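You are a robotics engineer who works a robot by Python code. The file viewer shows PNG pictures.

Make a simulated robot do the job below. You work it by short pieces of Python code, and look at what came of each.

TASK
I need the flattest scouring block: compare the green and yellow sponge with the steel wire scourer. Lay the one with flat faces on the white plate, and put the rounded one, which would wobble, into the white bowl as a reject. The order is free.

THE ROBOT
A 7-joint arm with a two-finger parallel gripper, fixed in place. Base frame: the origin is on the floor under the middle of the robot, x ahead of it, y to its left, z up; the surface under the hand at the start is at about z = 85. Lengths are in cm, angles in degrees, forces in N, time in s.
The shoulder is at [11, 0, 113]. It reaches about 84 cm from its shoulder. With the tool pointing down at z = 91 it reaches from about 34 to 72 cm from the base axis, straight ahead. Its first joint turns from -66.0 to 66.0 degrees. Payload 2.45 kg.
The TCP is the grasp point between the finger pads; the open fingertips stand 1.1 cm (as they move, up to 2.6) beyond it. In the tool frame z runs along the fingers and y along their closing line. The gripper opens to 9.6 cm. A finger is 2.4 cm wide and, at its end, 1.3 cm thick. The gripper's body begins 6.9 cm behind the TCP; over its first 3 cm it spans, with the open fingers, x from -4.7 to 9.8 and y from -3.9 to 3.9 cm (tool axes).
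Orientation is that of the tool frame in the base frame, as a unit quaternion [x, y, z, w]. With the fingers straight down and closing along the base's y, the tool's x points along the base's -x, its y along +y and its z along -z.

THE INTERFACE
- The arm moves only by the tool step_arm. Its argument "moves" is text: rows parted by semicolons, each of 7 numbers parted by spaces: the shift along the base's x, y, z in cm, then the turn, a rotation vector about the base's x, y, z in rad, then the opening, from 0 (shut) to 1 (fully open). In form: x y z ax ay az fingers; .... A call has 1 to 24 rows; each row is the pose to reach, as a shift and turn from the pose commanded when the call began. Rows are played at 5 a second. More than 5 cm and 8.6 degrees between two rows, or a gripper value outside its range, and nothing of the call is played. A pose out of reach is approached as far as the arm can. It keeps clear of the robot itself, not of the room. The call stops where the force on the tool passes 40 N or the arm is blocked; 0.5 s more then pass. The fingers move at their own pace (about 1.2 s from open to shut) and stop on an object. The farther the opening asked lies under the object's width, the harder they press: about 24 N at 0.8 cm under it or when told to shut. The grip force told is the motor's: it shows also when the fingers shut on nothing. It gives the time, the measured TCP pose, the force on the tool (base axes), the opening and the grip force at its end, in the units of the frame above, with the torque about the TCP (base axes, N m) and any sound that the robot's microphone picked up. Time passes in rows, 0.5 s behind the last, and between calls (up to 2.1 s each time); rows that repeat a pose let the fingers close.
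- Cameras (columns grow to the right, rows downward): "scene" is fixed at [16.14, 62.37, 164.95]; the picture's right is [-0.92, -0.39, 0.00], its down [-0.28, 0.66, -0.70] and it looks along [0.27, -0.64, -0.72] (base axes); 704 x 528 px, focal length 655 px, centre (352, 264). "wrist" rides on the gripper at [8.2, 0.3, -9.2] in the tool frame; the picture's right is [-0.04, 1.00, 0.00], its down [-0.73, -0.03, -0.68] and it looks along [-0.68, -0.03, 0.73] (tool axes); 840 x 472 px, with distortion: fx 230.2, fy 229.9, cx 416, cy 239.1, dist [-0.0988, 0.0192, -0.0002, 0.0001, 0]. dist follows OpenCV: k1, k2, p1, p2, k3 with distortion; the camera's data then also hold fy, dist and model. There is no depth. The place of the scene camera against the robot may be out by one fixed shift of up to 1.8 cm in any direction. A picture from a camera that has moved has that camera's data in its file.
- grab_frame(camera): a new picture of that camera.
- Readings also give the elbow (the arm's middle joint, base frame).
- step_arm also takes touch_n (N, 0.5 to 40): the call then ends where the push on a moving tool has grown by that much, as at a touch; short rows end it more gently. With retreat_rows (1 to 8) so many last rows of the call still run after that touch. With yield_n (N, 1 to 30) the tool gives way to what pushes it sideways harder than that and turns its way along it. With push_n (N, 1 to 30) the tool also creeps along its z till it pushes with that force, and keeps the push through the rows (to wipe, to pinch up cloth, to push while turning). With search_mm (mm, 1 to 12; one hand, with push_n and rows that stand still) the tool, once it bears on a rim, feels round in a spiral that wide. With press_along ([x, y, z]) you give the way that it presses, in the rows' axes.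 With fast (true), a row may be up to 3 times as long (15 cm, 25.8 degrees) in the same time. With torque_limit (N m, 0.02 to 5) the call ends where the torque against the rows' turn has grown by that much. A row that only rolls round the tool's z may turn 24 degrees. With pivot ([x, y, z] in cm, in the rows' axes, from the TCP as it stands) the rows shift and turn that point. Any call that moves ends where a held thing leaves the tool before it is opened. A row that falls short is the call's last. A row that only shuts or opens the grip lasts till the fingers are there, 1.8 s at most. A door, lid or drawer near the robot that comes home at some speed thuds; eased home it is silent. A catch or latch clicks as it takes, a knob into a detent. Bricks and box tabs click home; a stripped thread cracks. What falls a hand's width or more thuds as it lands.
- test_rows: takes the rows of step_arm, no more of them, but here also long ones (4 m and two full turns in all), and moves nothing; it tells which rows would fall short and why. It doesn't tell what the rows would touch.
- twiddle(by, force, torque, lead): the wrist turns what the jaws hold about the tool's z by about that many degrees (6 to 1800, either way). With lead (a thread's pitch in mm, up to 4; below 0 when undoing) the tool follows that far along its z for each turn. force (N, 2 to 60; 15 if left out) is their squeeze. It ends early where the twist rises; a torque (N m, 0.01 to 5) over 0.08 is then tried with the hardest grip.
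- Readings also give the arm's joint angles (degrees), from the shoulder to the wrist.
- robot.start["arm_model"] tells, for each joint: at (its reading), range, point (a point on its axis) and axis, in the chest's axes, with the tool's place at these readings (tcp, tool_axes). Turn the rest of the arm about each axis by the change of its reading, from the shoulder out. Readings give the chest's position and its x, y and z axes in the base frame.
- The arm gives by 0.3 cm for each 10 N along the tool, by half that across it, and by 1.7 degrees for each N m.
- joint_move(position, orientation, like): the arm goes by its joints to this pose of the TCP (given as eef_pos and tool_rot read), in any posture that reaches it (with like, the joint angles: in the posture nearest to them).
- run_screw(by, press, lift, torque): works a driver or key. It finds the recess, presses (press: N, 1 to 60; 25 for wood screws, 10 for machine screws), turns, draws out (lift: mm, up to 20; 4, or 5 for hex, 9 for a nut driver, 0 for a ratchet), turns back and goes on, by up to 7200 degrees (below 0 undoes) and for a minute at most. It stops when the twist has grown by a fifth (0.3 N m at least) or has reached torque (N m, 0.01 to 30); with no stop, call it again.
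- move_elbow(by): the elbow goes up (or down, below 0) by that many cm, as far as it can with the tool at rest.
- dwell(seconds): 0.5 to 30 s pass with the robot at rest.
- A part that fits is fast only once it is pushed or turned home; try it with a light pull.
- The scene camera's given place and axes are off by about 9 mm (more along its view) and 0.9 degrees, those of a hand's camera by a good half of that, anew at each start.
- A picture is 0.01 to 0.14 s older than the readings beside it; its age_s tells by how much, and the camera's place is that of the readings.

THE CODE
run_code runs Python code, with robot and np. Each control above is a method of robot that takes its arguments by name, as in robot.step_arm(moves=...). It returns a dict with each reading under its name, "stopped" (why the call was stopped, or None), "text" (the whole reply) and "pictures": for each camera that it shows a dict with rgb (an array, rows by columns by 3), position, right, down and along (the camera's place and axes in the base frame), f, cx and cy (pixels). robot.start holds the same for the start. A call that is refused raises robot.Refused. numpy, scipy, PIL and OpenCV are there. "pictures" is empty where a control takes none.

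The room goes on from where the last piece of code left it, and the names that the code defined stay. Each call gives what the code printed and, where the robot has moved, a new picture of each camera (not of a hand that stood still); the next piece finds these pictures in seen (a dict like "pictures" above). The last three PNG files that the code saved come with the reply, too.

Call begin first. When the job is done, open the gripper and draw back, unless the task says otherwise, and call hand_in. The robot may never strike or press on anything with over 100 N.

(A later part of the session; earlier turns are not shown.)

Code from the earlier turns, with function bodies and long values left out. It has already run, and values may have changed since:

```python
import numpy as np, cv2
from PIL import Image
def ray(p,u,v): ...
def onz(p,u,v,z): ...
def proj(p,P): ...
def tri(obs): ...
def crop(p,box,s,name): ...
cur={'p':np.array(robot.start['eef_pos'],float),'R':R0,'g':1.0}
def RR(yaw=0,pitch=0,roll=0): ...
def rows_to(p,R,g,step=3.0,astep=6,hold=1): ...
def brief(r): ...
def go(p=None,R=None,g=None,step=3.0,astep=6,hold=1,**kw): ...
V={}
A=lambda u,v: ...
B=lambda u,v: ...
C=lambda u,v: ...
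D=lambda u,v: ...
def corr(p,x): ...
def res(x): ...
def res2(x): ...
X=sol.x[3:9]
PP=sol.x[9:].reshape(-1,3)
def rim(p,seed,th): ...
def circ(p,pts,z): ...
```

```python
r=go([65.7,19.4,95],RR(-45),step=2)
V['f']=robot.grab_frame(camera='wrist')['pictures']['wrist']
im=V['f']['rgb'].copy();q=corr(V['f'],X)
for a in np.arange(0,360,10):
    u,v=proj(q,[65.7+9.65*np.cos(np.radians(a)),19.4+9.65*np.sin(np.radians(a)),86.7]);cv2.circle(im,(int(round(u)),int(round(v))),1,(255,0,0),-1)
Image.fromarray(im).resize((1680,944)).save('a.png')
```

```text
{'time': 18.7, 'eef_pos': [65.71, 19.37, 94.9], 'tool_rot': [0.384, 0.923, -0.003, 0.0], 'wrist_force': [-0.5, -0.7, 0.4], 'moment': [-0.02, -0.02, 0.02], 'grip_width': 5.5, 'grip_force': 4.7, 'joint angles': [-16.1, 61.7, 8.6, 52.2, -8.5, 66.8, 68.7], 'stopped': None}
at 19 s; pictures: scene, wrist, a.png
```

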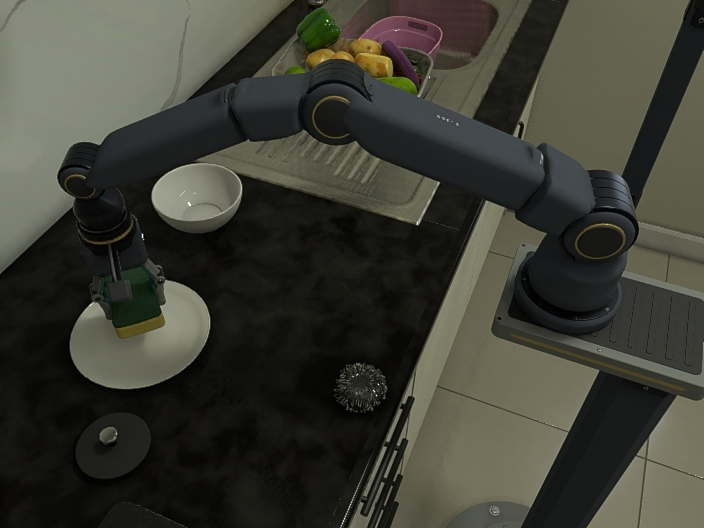

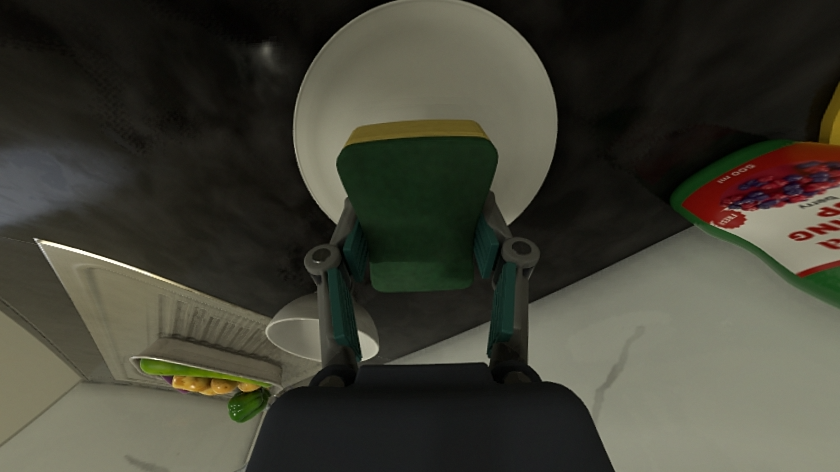

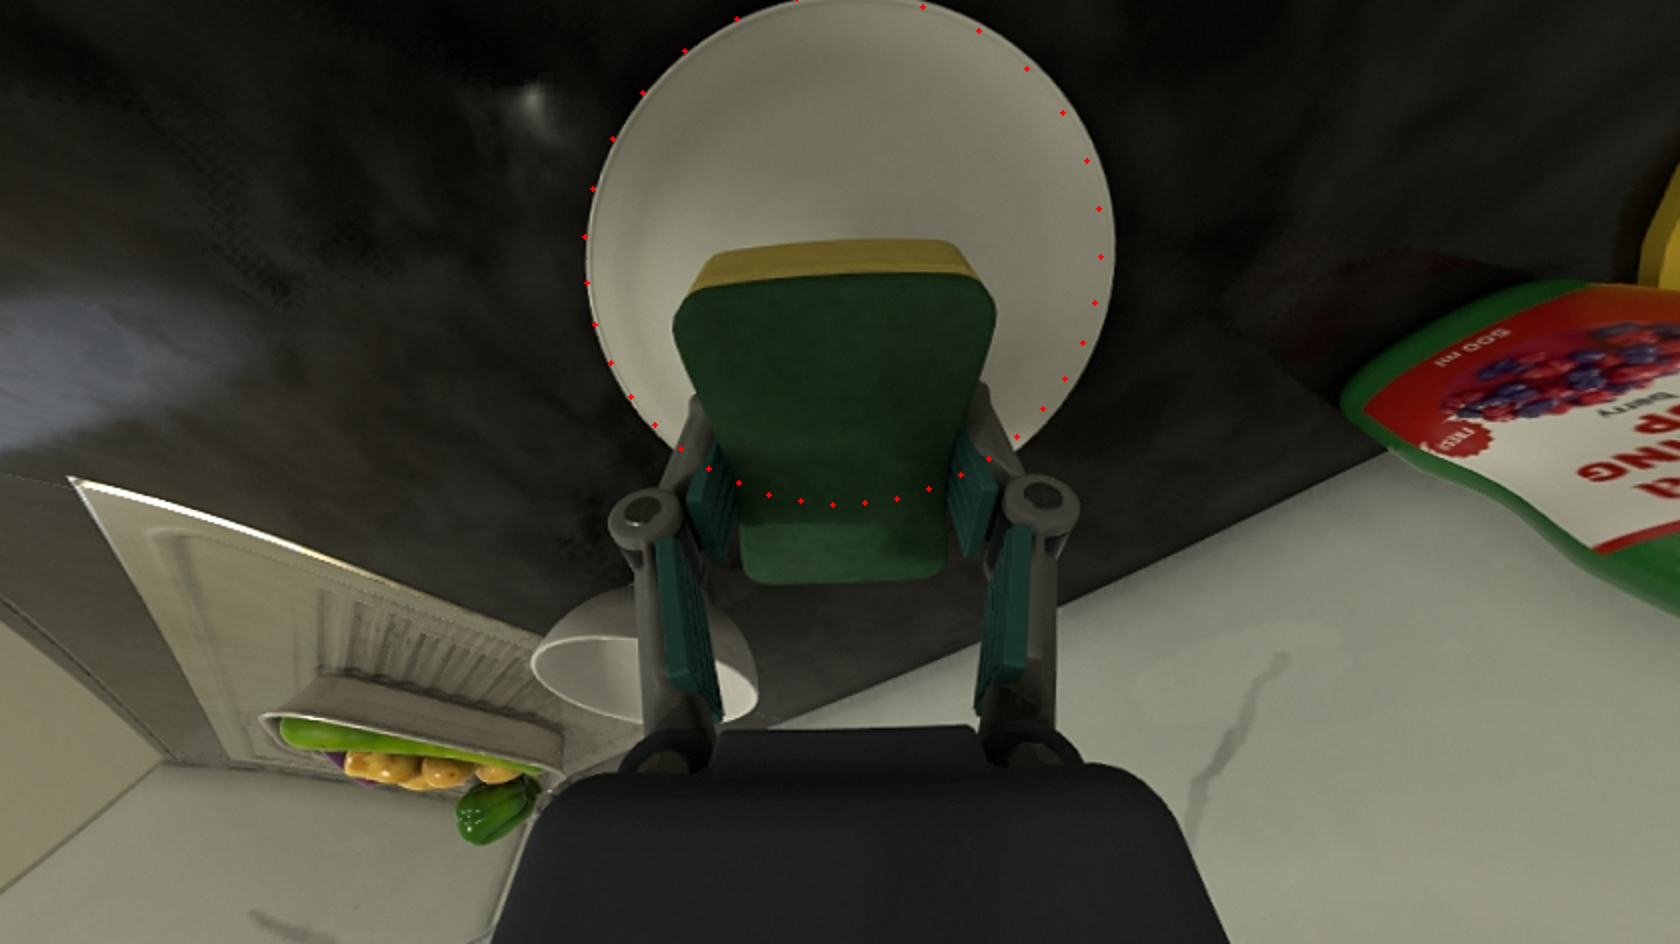

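```python
r=go([65.9,19.5,90.2],step=1,touch_n=4)
if not r['stopped']:
    r=go([65.9,19.5,87.8],step=0.15,touch_n=2)
print(robot.dwell(seconds=1)['text'])
```

```text
{'time': 21.0, 'eef_pos': [65.75, 19.52, 90.26], 'tool_rot': [0.384, 0.923, -0.003, 0.001], 'wrist_force': [0.5, 0.4, 0.6], 'moment': [-0.03, -0.01, 0.03], 'grip_width': 5.5, 'grip_force': 4.4, 'joint angles': [-16.4, 66.5, 8.0, 51.8, -8.6, 62.4, 68.8], 'stopped': None}
time: 24.4
eef_pos: [65.79, 19.57, 88.38]
tool_rot: [0.384, 0.923, -0.003, 0.001]
wrist_force: [0.1, 0.2, 1.2]
moment: [-0.01, -0.01, -0.02]
grip_width: 5.5
grip_force: 4.3
joint angles: [-16.6, 68.6, 7.7, 51.0, -8.6, 60.9, 68.8]
elbow: [40.56, 9.28, 122.15]
joints allow a turn about the tool's z of: [120.0, -260.0]
chest position: [11.0, -0.04, 113.13]
chest axes: [[1.0, 0.0, 0.0], [0.0, 1.0, 0.0], [0.0, 0.0, 1.0]]
stopped in row 15: the force on the tool changed by as much as was asked; the commanded pose now lies on the row's line, as far along as the tool got
time: 25.4
eef_pos: [65.79, 19.58, 88.38]
tool_rot: [0.384, 0.923, -0.003, 0.001]
wrist_force: [0.2, 0.3, 0.8]
mean force: [-0.34, 0.46, 0.74]
moment: [0.03, 0.0, 0.01]
grip_width: 5.5
grip_force: 5.4
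joint angles: [-16.6, 68.6, 7.7, 51.0, -8.6, 60.9, 68.8]
elbow: [40.56, 9.28, 122.15]
chest position: [11.0, -0.04, 113.13]
chest axes: [[1.0, 0.0, 0.0], [0.0, 1.0, 0.0], [0.0, 0.0, 1.0]]
at 25 s; pictures: scene, wrist
```

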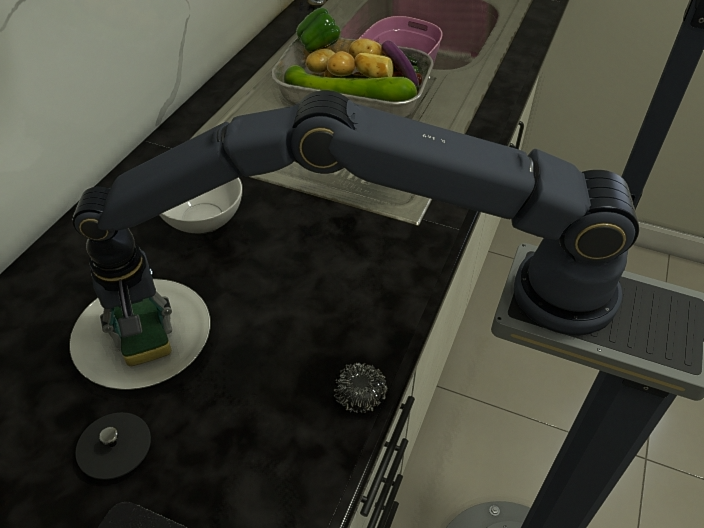

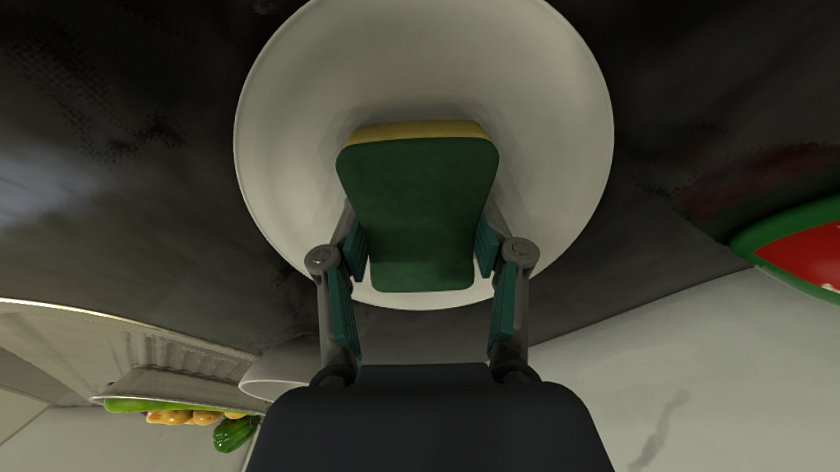

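```python
r=go(g=0.68,hold=2)
r=go(g=0.85,hold=2)
r=go([65.3,19.4,101],step=1.5)
```

```text
{'time': 26.6, 'eef_pos': [65.79, 19.56, 88.38], 'tool_rot': [0.385, 0.923, 0.001, -0.001], 'wrist_force': [0.2, 0.2, -0.2], 'moment': [0.03, -0.01, 0.01], 'grip_width': 6.52, 'grip_force': 0.1, 'joint angles': [-16.3, 68.6, 8.0, 51.0, -8.3, 60.9, 68.4], 'stopped': None}
{'time': 28.0, 'eef_pos': [65.79, 19.57, 88.38], 'tool_rot': [0.385, 0.923, 0.001, -0.001], 'wrist_force': [-0.1, -0.4, 0.1], 'moment': [0.0, 0.02, -0.01], 'grip_width': 8.1, 'grip_force': 0.0, 'joint angles': [-16.3, 68.6, 8.0, 51.0, -8.3, 60.9, 68.4], 'stopped': None}
{'time': 30.2, 'eef_pos': [65.31, 19.44, 101.03], 'tool_rot': [0.385, 0.923, 0.002, -0.001], 'wrist_force': [0.3, -0.6, -0.1], 'moment': [0.01, -0.02, -0.05], 'grip_width': 8.1, 'grip_force': 0.2, 'joint angles': [-16.3, 56.7, 8.1, 50.1, -6.8, 73.6, 67.8], 'stopped': None}
at 30 s; pictures: scene, wrist
```

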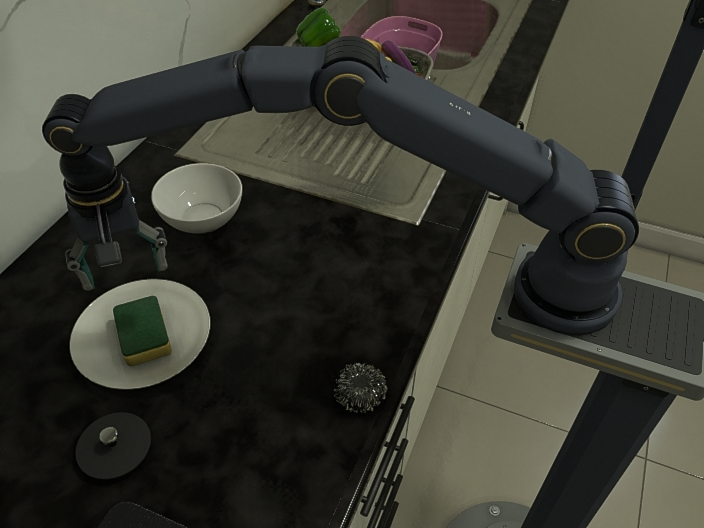

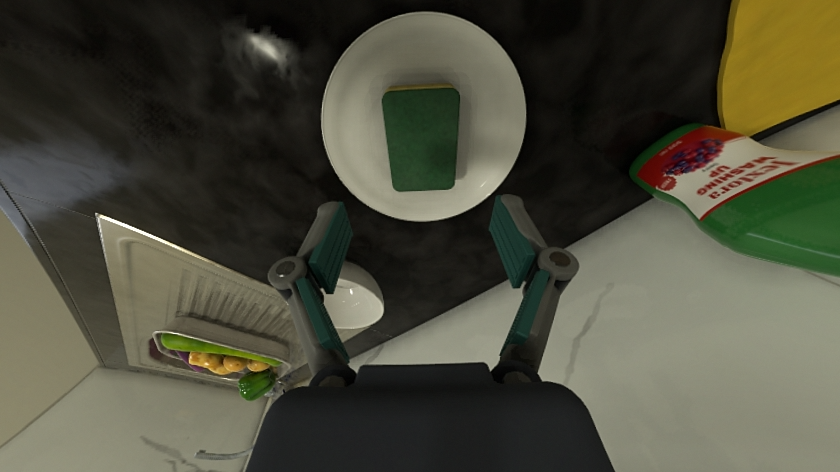

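```python
r=go([66,-6,102],RR(0),g=1.0,step=2.5)
V['g']=robot.grab_frame(camera='wrist')['pictures']['wrist']
crop(V['g'],(320,80,520,280),5,'a.png')
for pitch in (0,-5,-10):
    R=RR(0,pitch); rv=(R*cur['R'].inv()).as_rotvec()
    rows='; '.join(' '.join('%.4f'%x for x in list(np.array([71.6,-6.1,z])-cur['p'])+list(rv)+[1]) for z in (100,97,94,91,88.5))
    print(pitch,R.apply([0,0,1]),robot.test_rows(moves=rows)['text'])
```

```text
{'time': 32.7, 'eef_pos': [66.0, -6.01, 101.83], 'tool_rot': [-0.003, 1.0, 0.005, -0.002], 'wrist_force': [0.1, -0.7, -1.2], 'moment': [0.01, -0.02, -0.04], 'grip_width': 9.59, 'grip_force': 0.0, 'joint angles': [14.3, 51.0, 15.9, 60.5, -12.4, 70.3, -0.2], 'stopped': None}
0 [ 0.  0. -1.] every row is in reach
-5 [ 0.08715574  0.         -0.9961947 ] every row is in reach
-10 [ 0.17364818  0.         -0.98480775] every row is in reach
at 33 s; pictures: scene, wrist, a.png
```

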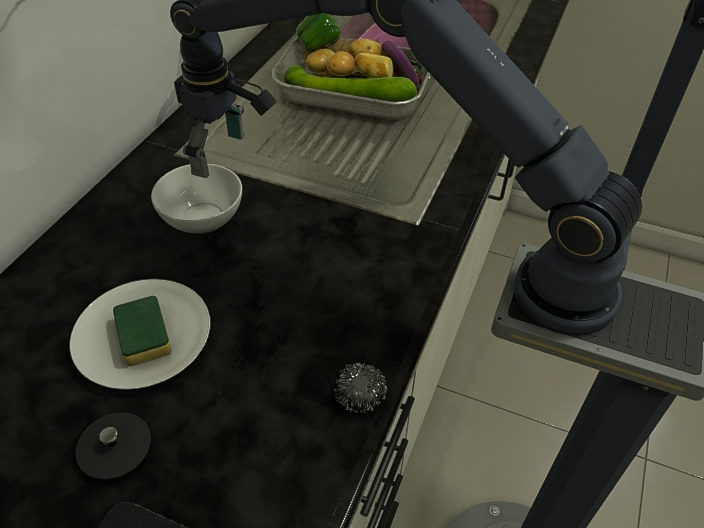

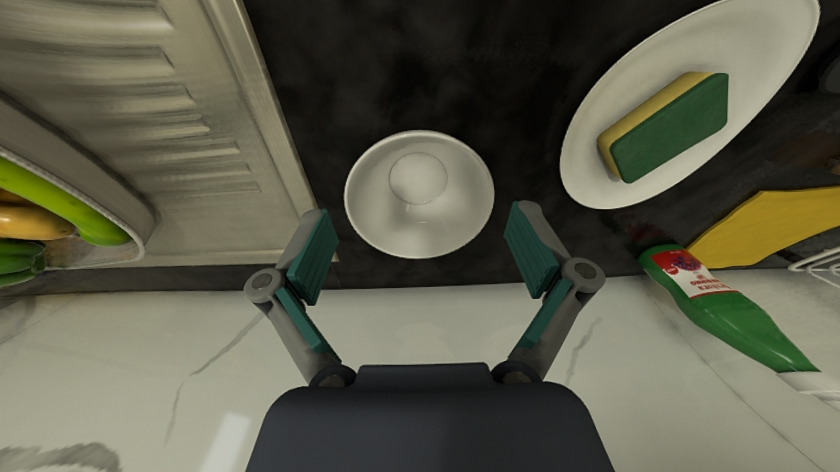

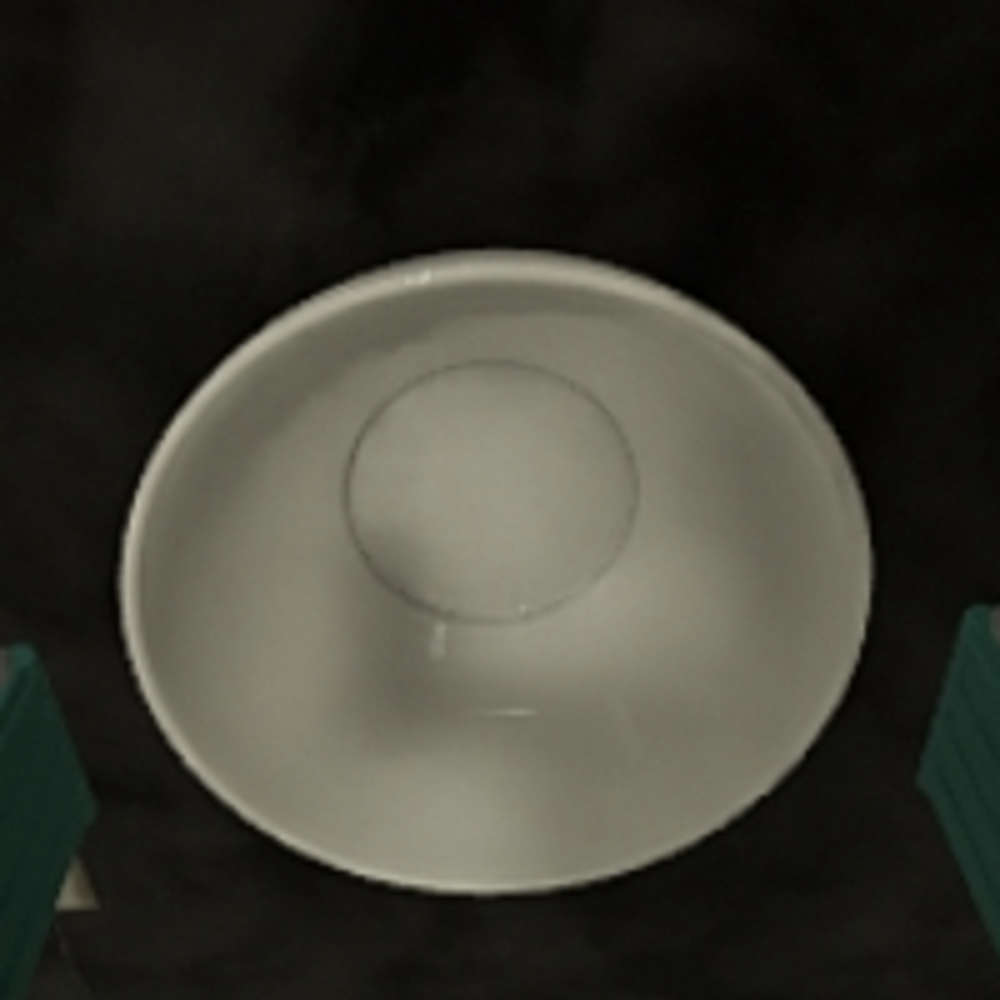

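```python
G=lambda u,v:(320+u/5-.5,80+v/5-.5)
rg=rim(V['g'],(420,200),70); rg=rg[rg[:,1]>150]
ra=rim(V['a'],(385,272),80); ra=ra[ra[:,1]>270]
for z in (90,90.5,91,91.5):
    print(z,circ(corr(V['g'],X),rg,z),circ(corr(V['a'],X),np.array([(330+u/8-.5,220+v/8-.5) for u,v in [(145,410),(410,243),(735,440),(460,608),(220,295),(620,290),(250,555),(650,565)]]),z))
fl=[G(345,490),G(490,360),G(638,485),G(490,622),G(390,395),G(595,395),G(590,582),G(392,585)]
for z in (85,85.5,86): print(z,circ(corr(V['g'],X),fl,z))
r=go([48,5,102],RR(0),step=3)
r=go([33.05,15.9,98],RR(0),step=2.5)
V['h']=robot.grab_frame(camera='wrist')['pictures']['wrist']
crop(V['h'],(320,60,520,260),5,'a.png')
```

```text
90 (array([72.56, -6.1 ,  7.9 ]), np.float64(0.03)) (array([73.01, -6.43,  7.81]), np.float64(0.05))
90.5 (array([72.21, -6.1 ,  7.7 ]), np.float64(0.03)) (array([72.38, -6.3 ,  7.68]), np.float64(0.05))
91 (array([71.86, -6.1 ,  7.51]), np.float64(0.03)) (array([71.74, -6.16,  7.55]), np.float64(0.05))
91.5 (array([71.51, -6.11,  7.31]), np.float64(0.03)) (array([71.11, -6.02,  7.42]), np.float64(0.05))
85 (array([71.85, -6.07,  3.53]), np.float64(0.03))
85.5 (array([71.58, -6.07,  3.46]), np.float64(0.03))
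86 (array([71.32, -6.07,  3.39]), np.float64(0.03))
{'time': 34.8, 'eef_pos': [47.94, 5.02, 102.23], 'tool_rot': [-0.002, 1.0, 0.004, -0.001], 'wrist_force': [0.0, -0.3, -0.2], 'moment': [-0.03, 0.01, -0.02], 'grip_width': 9.59, 'grip_force': 0.0, 'joint angles': [9.5, 21.3, 20.4, 113.3, -9.3, 47.1, 15.8], 'stopped': None}
{'time': 36.8, 'eef_pos': [32.96, 15.77, 98.07], 'tool_rot': [-0.002, 1.0, 0.004, -0.001], 'wrist_force': [-0.8, -0.9, 0.5], 'moment': [0.02, -0.04, 0.0], 'grip_width': 9.59, 'grip_force': 0.0, 'joint angles': [-12.1, 13.4, 25.3, 137.3, -10.4, 30.8, 45.6], 'stopped': None}
at 37 s; pictures: scene, wrist, a.png
```

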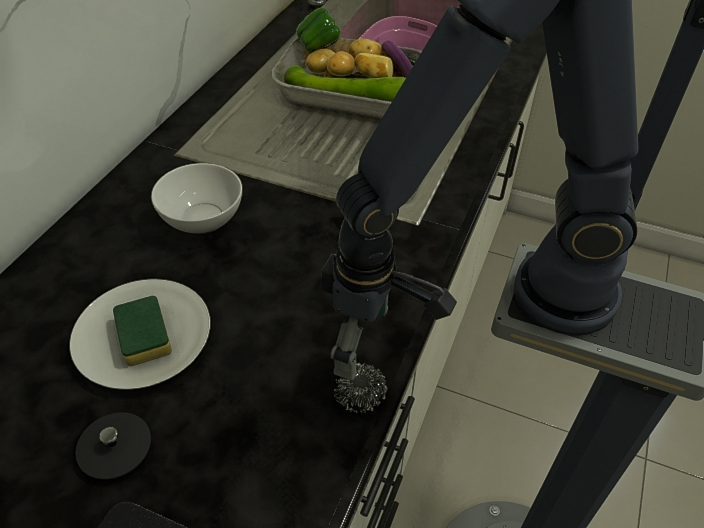

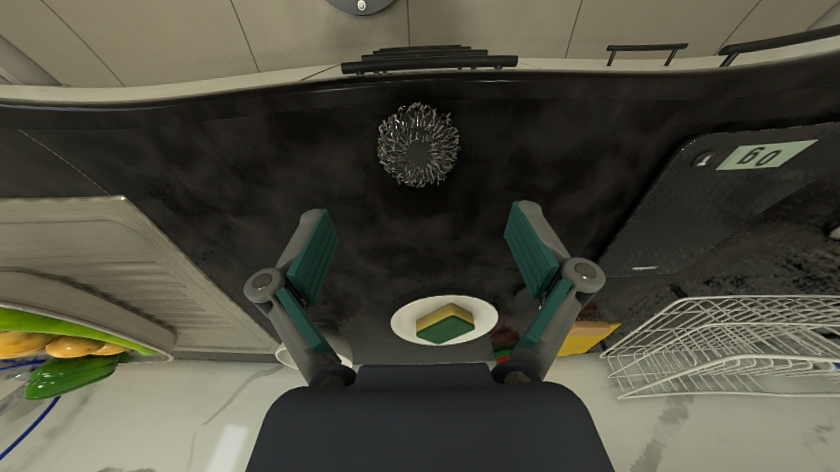

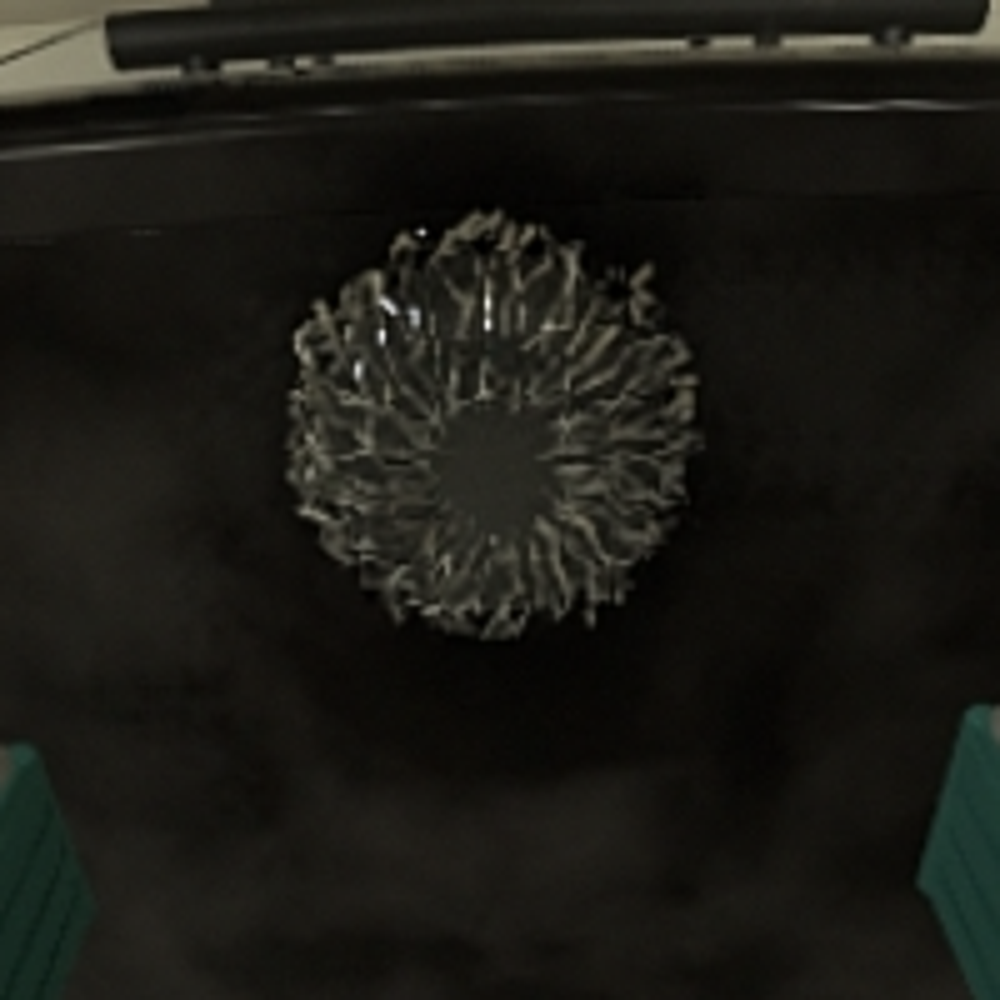

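```python
H=lambda u,v:(V['h'],320+u/5-.5,60+v/5-.5)
cx=lambda o:[(corr(p,X),u,v) for p,u,v in o]
print(tri(cx([A(305,118),B(240,255),(V['c'],234.5,170.5),H(495,468),(V['d'],176,206),(V['e'],117,249)])))
pts=[H(*a)[1:] for a in [(288,450),(490,212),(700,430),(495,640),(340,290),(640,290),(640,570),(345,565)]]
for z in (86,86.5,87): print(circ(corr(V['h'],X),pts,z))
print(robot.test_rows(moves='0 0 -4 0 0 0 1; 0 0 -8 0 0 0 1; 0 0 -10.8 0 0 0 1')['text'])
r=go([33.05,15.9,92],step=1.5,touch_n=5)
V['i']=robot.grab_frame(camera='wrist')['pictures']['wrist']
crop(V['i'],(320,80,520,280),5,'a.png')
```

```text
(array([33.02706493, 15.84353476, 87.77544497]), [np.float64(0.09), np.float64(0.12), np.float64(0.1), np.float64(0.02), np.float64(0.09), np.float64(0.06)])
(array([33.38, 15.82,  3.72]), np.float64(0.08))
(array([33.19, 15.82,  3.63]), np.float64(0.08))
(array([32.99, 15.81,  3.54]), np.float64(0.08))
every row is in reach
{'time': 39.6, 'eef_pos': [33.11, 15.81, 91.93], 'tool_rot': [-0.002, 1.0, 0.004, -0.002], 'wrist_force': [0.0, 0.2, 0.1], 'moment': [0.04, 0.02, 0.01], 'grip_width': 9.59, 'grip_force': 0.1, 'joint angles': [-19.5, 25.4, 17.4, 138.7, -22.5, 18.1, 56.6], 'stopped': None}
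at 40 s; pictures: scene, wrist, a.png
```

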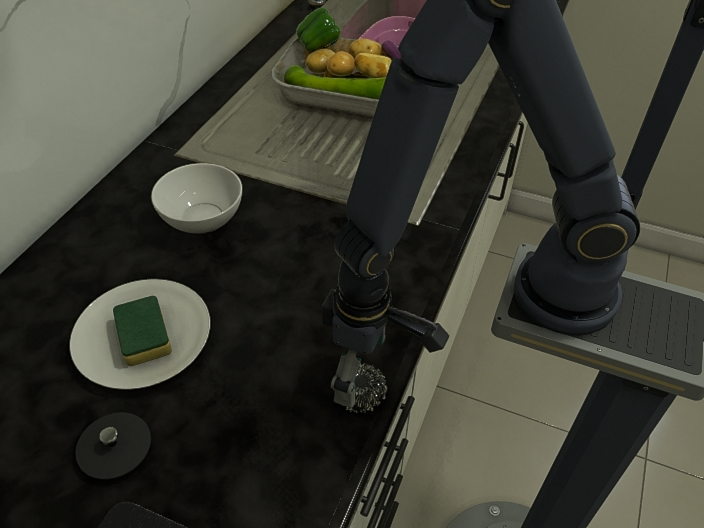

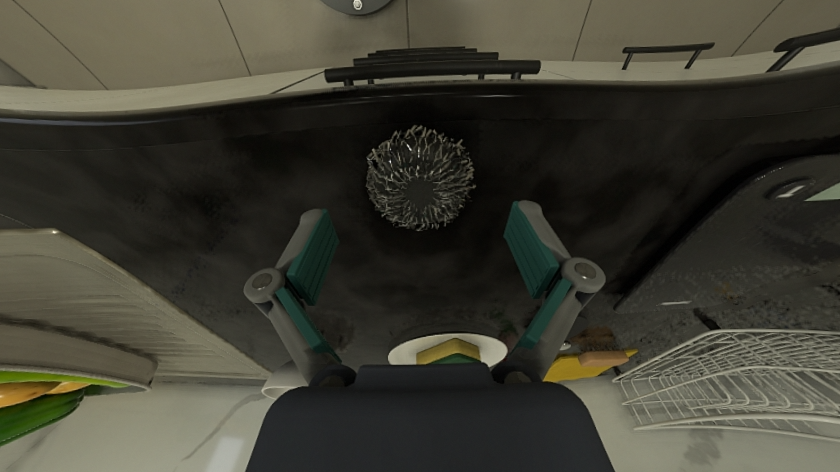

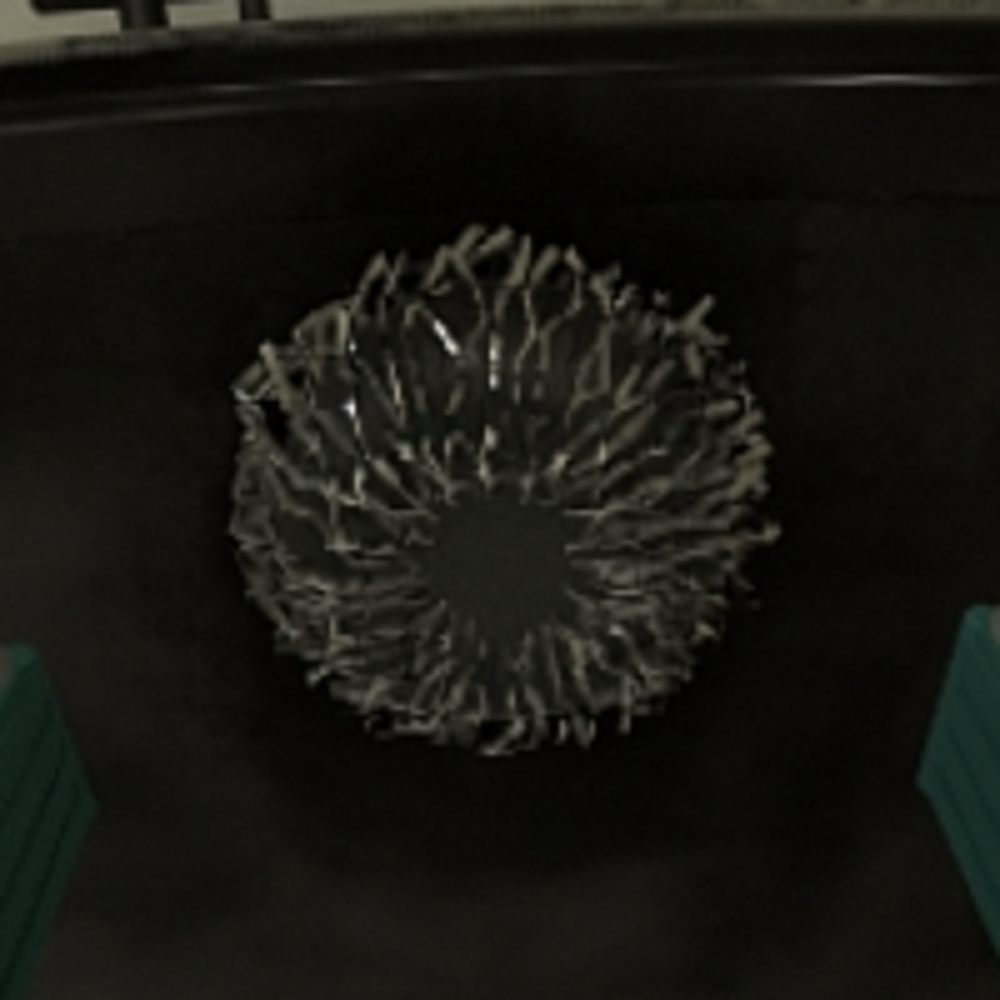

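```python
r=go([33.05,15.83,87.6],step=0.8,touch_n=4)
if not r['stopped']:
    r=go(g=0.76,hold=2)
    r=go(g=0.66,hold=3)
    r=go(g=0.60,hold=3)
```

```text
{'time': 41.7, 'eef_pos': [33.15, 15.94, 87.73], 'tool_rot': [-0.003, 1.0, 0.004, -0.002], 'wrist_force': [0.3, -0.6, -0.2], 'moment': [0.01, 0.03, -0.01], 'grip_width': 9.59, 'grip_force': 0.1, 'joint angles': [-27.7, 33.8, 8.4, 138.2, -26.7, 9.2, 60.9], 'stopped': None}
{'time': 43.3, 'eef_pos': [33.15, 15.94, 87.73], 'tool_rot': [-0.003, 1.0, 0.004, -0.002], 'wrist_force': [-0.2, -0.5, 0.0], 'moment': [0.03, 0.03, -0.01], 'grip_width': 7.26, 'grip_force': 0.1, 'joint angles': [-27.7, 33.8, 8.4, 138.2, -26.7, 9.2, 60.9], 'stopped': None}
{'time': 44.7, 'eef_pos': [33.05, 15.91, 87.81], 'tool_rot': [-0.003, 1.0, 0.004, -0.001], 'wrist_force': [0.0, 0.4, 4.2], 'moment': [0.04, 0.03, 0.01], 'grip_width': 6.44, 'grip_force': 2.9, 'joint angles': [-27.5, 33.4, 8.7, 138.3, -26.6, 9.5, 60.8], 'stopped': None}
{'time': 46.7, 'eef_pos': [33.06, 15.92, 87.76], 'tool_rot': [-0.003, 1.0, 0.004, 0.0], 'wrist_force': [0.0, -0.9, 3.9], 'moment': [-0.04, 0.02, 0.02], 'grip_width': 5.9, 'grip_force': 2.7, 'joint angles': [-27.7, 33.5, 8.5, 138.3, -26.7, 9.3, 60.8], 'stopped': None}
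at 47 s; pictures: scene, wrist
```

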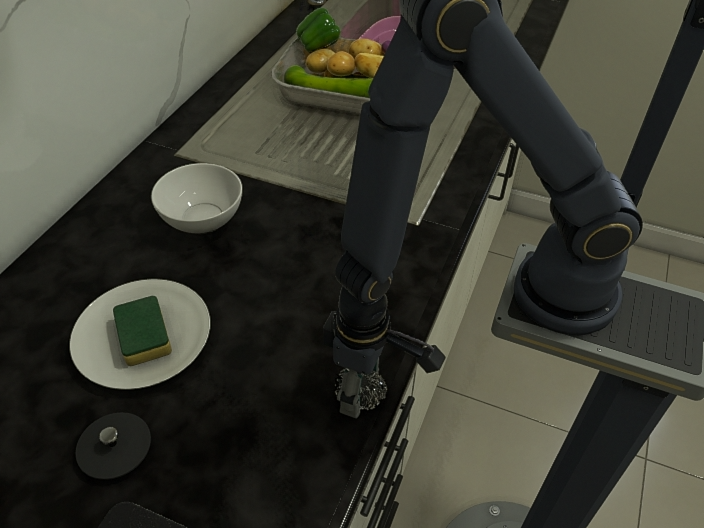

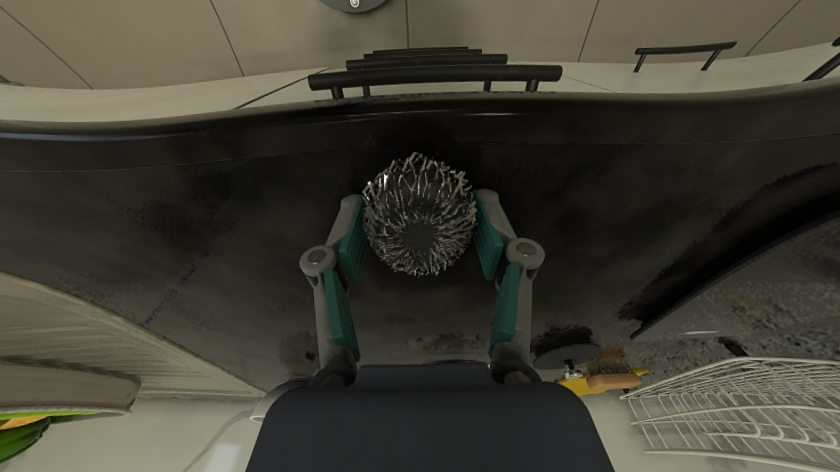

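```python
r=go([33.05,15.83,87.75],g=0.54,hold=3)
r=go([33.6,15.83,92],step=0.8)
r=go([36,15,99],step=1.5)
crop(robot.grab_frame(camera='wrist')['pictures']['wrist'],(290,110,560,340),4,'a.png')
```

```text
{'time': 47.7, 'eef_pos': [33.06, 15.92, 87.85], 'tool_rot': [-0.003, 1.0, 0.004, 0.0], 'wrist_force': [-0.6, -0.2, 2.9], 'moment': [0.03, 0.01, 0.0], 'grip_width': 5.43, 'grip_force': 7.1, 'joint angles': [-27.6, 33.3, 8.6, 138.3, -26.6, 9.5, 60.7], 'stopped': None}
{'time': 49.3, 'eef_pos': [33.5, 15.81, 92.08], 'tool_rot': [-0.003, 1.0, 0.004, 0.0], 'wrist_force': [-0.4, 0.1, -0.2], 'moment': [0.02, -0.02, 0.02], 'grip_width': 5.37, 'grip_force': 5.2, 'joint angles': [-19.1, 25.3, 17.3, 138.2, -22.0, 18.6, 55.3], 'stopped': None}
{'time': 50.8, 'eef_pos': [36.04, 15.02, 99.04], 'tool_rot': [-0.003, 1.0, 0.004, -0.001], 'wrist_force': [0.3, -1.0, -0.5], 'moment': [-0.02, 0.0, -0.01], 'grip_width': 5.37, 'grip_force': 5.1, 'joint angles': [-6.5, 14.6, 26.5, 132.5, -10.4, 34.6, 40.4], 'stopped': None}
at 51 s; pictures: scene, wrist, a.png
```

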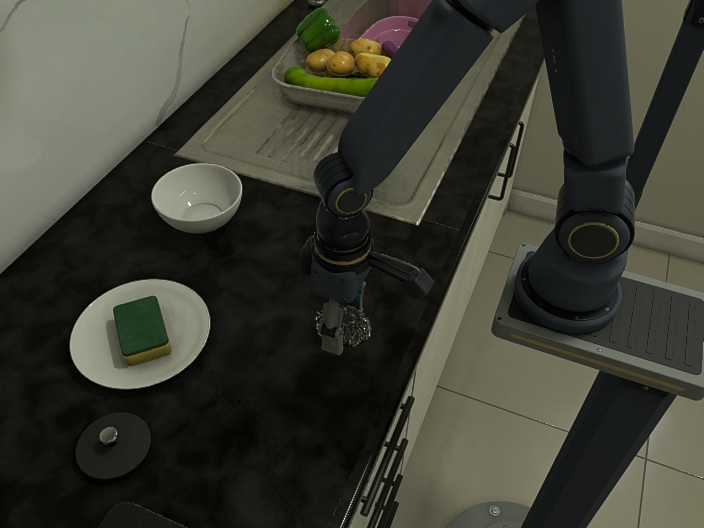

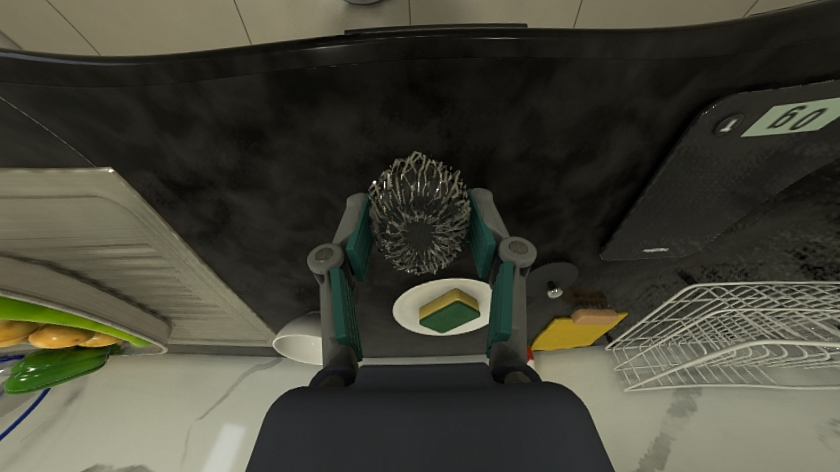

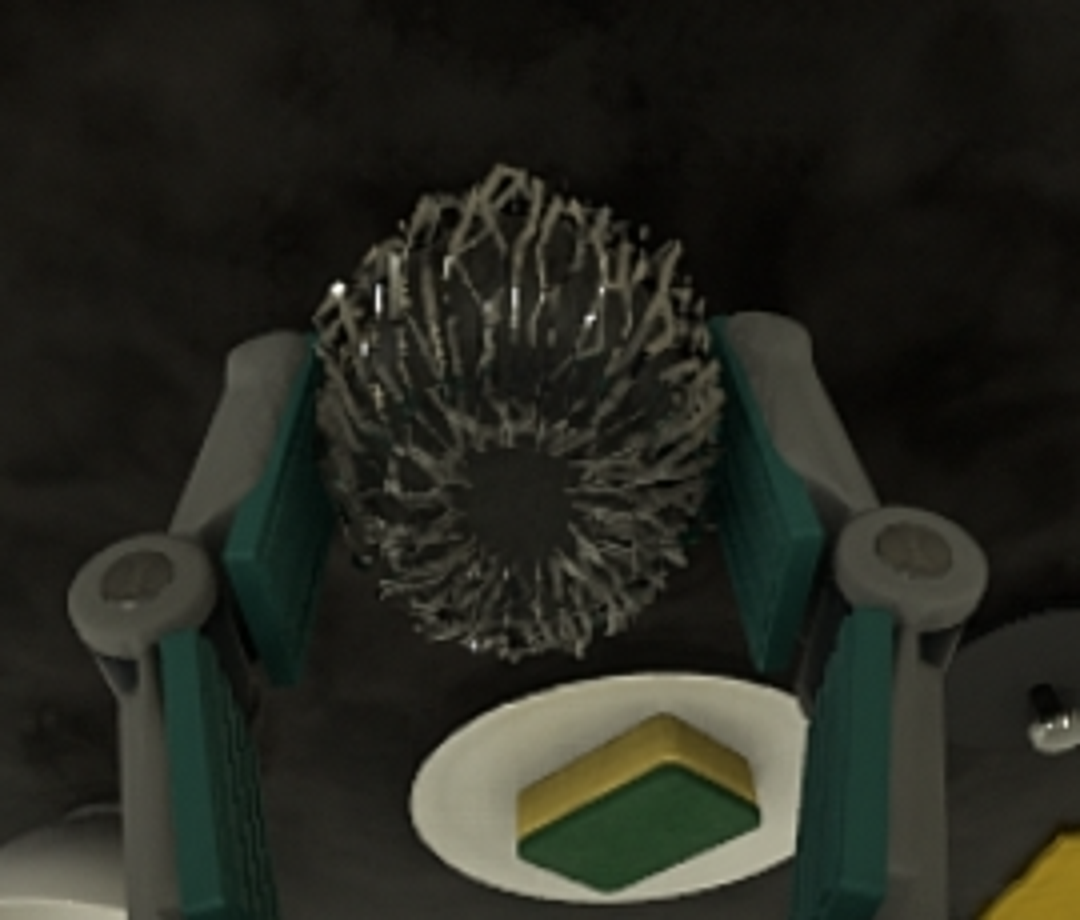

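```python
r=go([71.8,-6.1,98],step=2.2)
V['j']=robot.grab_frame(camera='wrist')['pictures']['wrist']
def overlay(p,name):
    im=p['rgb'].copy();q=corr(p,X)
    for rad,z in ((7.53,90.9),(3.5,85.2)):
      for a in np.arange(0,360,10):
        u,v=proj(q,[71.85+rad*np.cos(np.radians(a)),-6.1+rad*np.sin(np.radians(a)),z]);cv2.circle(im,(int(round(u)),int(round(v))),1,(255,0,0),-1)
    Image.fromarray(im).resize((1680,944)).save(name)
overlay(V['j'],'a.png')
```

```text
{'time': 55.1, 'eef_pos': [71.77, -5.93, 97.93], 'tool_rot': [0.0, 1.0, 0.002, -0.002], 'wrist_force': [-0.1, -0.1, -0.4], 'moment': [-0.03, 0.03, 0.01], 'grip_width': 5.37, 'grip_force': 4.9, 'joint angles': [9.6, 71.3, 17.5, 27.2, -16.5, 83.0, -1.6], 'stopped': None}
at 55 s; pictures: scene, wrist, a.png
```

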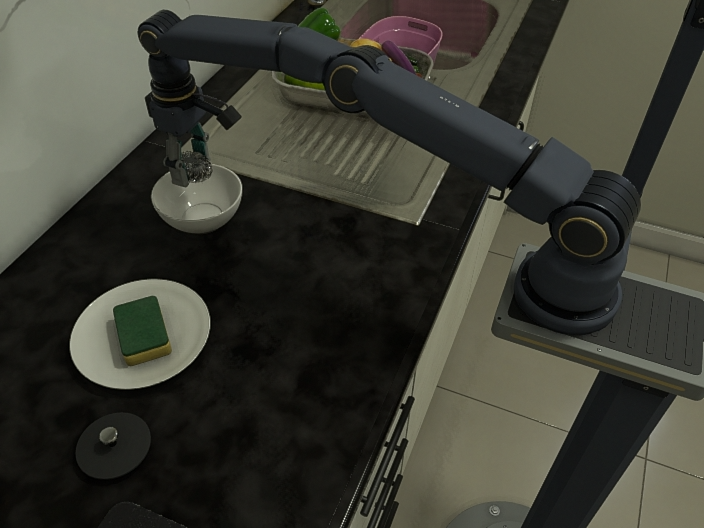

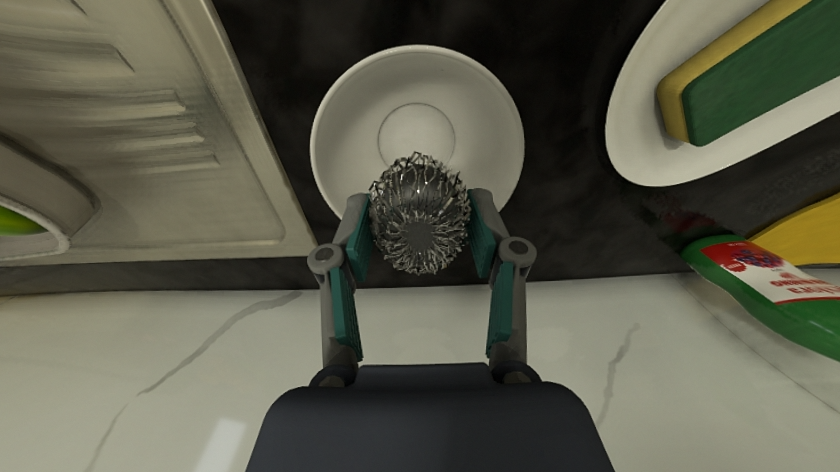

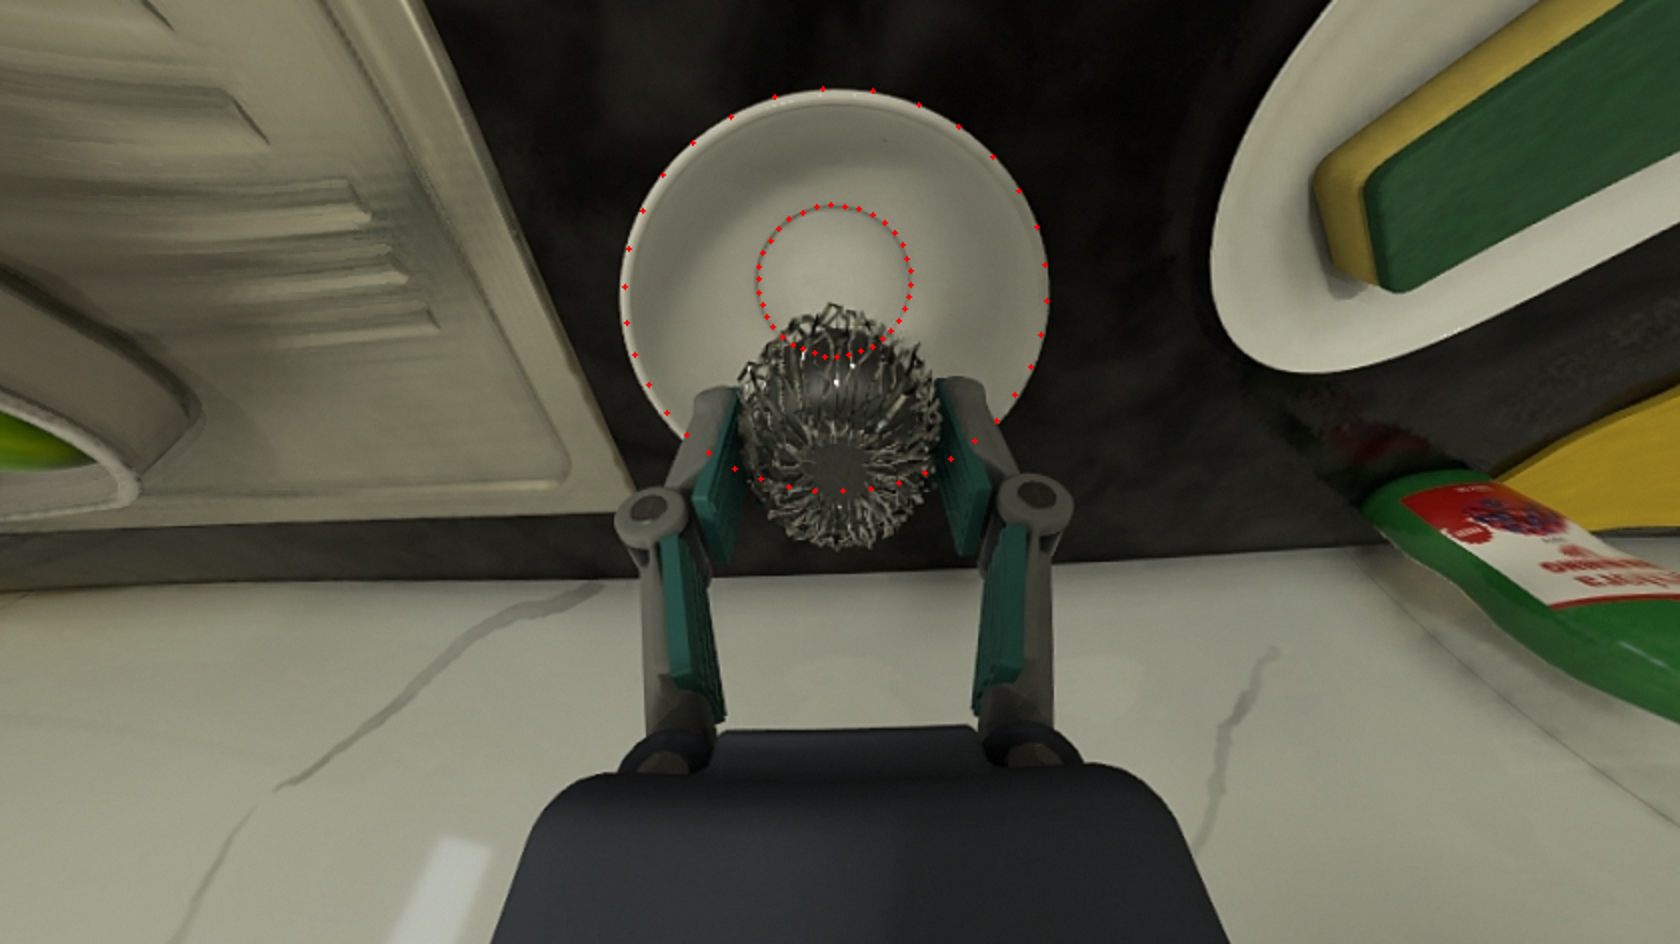

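```python
r=go([71.85,-6.1,90.8],step=1,touch_n=4)
if not r['stopped']:
    r=go([71.85,-6.1,88.4],step=0.15,touch_n=2)
print(robot.dwell(seconds=1)['text'])
```

```text
{'time': 58.3, 'eef_pos': [71.91, -6.0, 90.81], 'tool_rot': [0.0, 1.0, 0.001, -0.001], 'wrist_force': [0.2, 0.2, -0.4], 'moment': [0.02, -0.01, 0.0], 'grip_width': 5.37, 'grip_force': 4.7, 'joint angles': [10.0, 76.2, 16.6, 31.2, -16.7, 74.1, -1.1], 'stopped': None}
time: 61.8
eef_pos: [71.87, -6.08, 88.77]
tool_rot: [0.0, 1.0, 0.001, -0.001]
wrist_force: [0.4, -0.1, 0.8]
moment: [-0.03, -0.02, 0.03]
grip_width: 5.37
grip_force: 4.2
joint angles: [9.7, 78.6, 16.3, 29.8, -16.7, 72.9, -1.3]
elbow: [42.75, -5.04, 116.85]
joints allow a turn about the tool's z of: [180.0, -170.0]
chest position: [11.0, -0.04, 113.13]
chest axes: [[1.0, 0.0, 0.0], [0.0, 1.0, 0.0], [0.0, 0.0, 1.0]]
stopped in row 15: the force on the tool changed by as much as was asked; the commanded pose now lies on the row's line, as far along as the tool got
time: 62.8
eef_pos: [71.87, -6.08, 88.77]
tool_rot: [0.0, 1.0, 0.001, -0.001]
wrist_force: [-0.3, 0.2, 1.1]
mean force: [-0.45, 0.47, 0.12]
moment: [-0.01, -0.01, 0.01]
grip_width: 5.37
grip_force: 4.9
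joint angles: [9.7, 78.6, 16.3, 29.8, -16.7, 73.0, -1.3]
elbow: [42.75, -5.04, 116.85]
chest position: [11.0, -0.04, 113.13]
chest axes: [[1.0, 0.0, 0.0], [0.0, 1.0, 0.0], [0.0, 0.0, 1.0]]
at 63 s; pictures: scene, wrist
```

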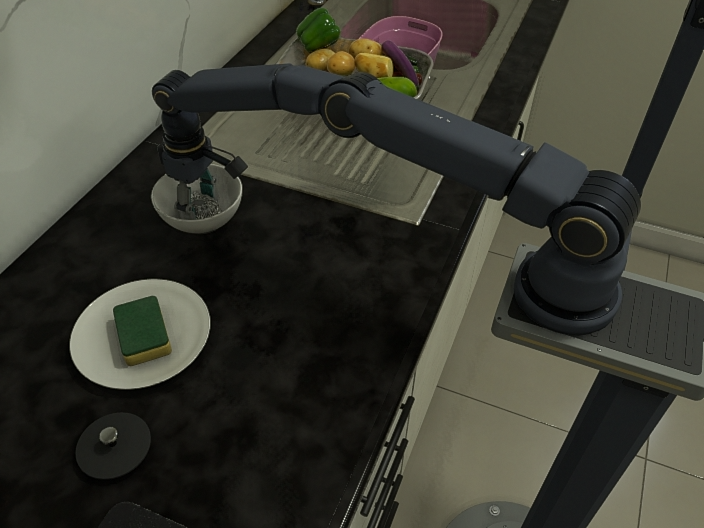

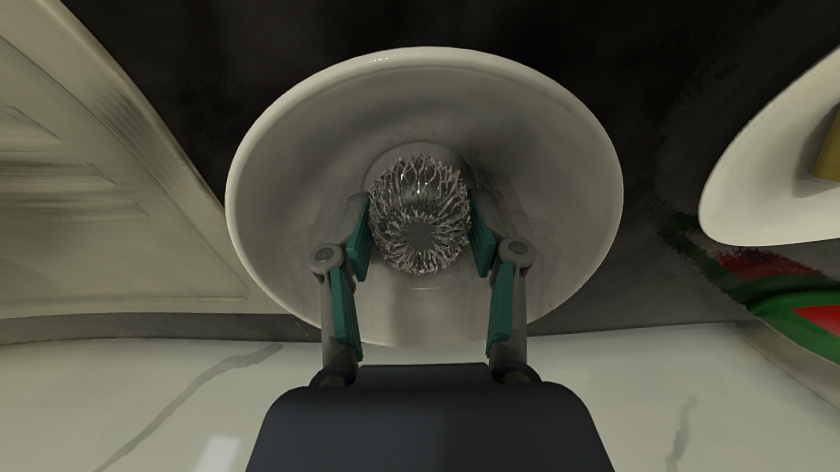

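```python
r=go(cur['p']+[0,0,0.2],g=0.64,hold=2)
r=go(cur['p']+[0,0,0.4],g=0.72,hold=2)
r=go(cur['p']+[0,0,0.4],g=0.80,hold=2)
r=go([71.7,-6.1,98],step=1.2)
```

```text
{'time': 63.5, 'eef_pos': [71.89, -6.05, 89.06], 'tool_rot': [0.0, 1.0, 0.001, -0.001], 'wrist_force': [0.0, 1.2, 0.1], 'moment': [0.03, -0.03, -0.03], 'grip_width': 6.25, 'grip_force': 0.2, 'joint angles': [9.7, 78.4, 16.4, 29.9, -16.7, 73.1, -1.3], 'stopped': None}
{'time': 64.2, 'eef_pos': [71.9, -5.96, 89.36], 'tool_rot': [0.0, 1.0, 0.002, -0.001], 'wrist_force': [-0.6, 0.0, 0.5], 'moment': [0.02, -0.01, 0.0], 'grip_width': 6.92, 'grip_force': 0.1, 'joint angles': [9.8, 77.9, 16.4, 30.1, -16.6, 73.3, -1.3], 'stopped': None}
{'time': 65.0, 'eef_pos': [71.86, -6.12, 89.89], 'tool_rot': [0.0, 1.0, 0.002, -0.001], 'wrist_force': [-1.1, 0.3, -0.6], 'moment': [-0.02, -0.02, 0.03], 'grip_width': 7.72, 'grip_force': 0.0, 'joint angles': [9.9, 77.4, 16.4, 30.4, -16.6, 73.5, -1.3], 'stopped': None}
{'time': 66.7, 'eef_pos': [71.76, -6.26, 98.23], 'tool_rot': [0.0, 1.0, 0.002, -0.001], 'wrist_force': [0.4, -0.4, 0.2], 'moment': [-0.02, 0.02, -0.02], 'grip_width': 7.72, 'grip_force': 0.2, 'joint angles': [9.7, 70.4, 16.4, 28.5, -15.5, 82.2, -1.9], 'stopped': None}
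at 67 s; pictures: scene, wrist
```

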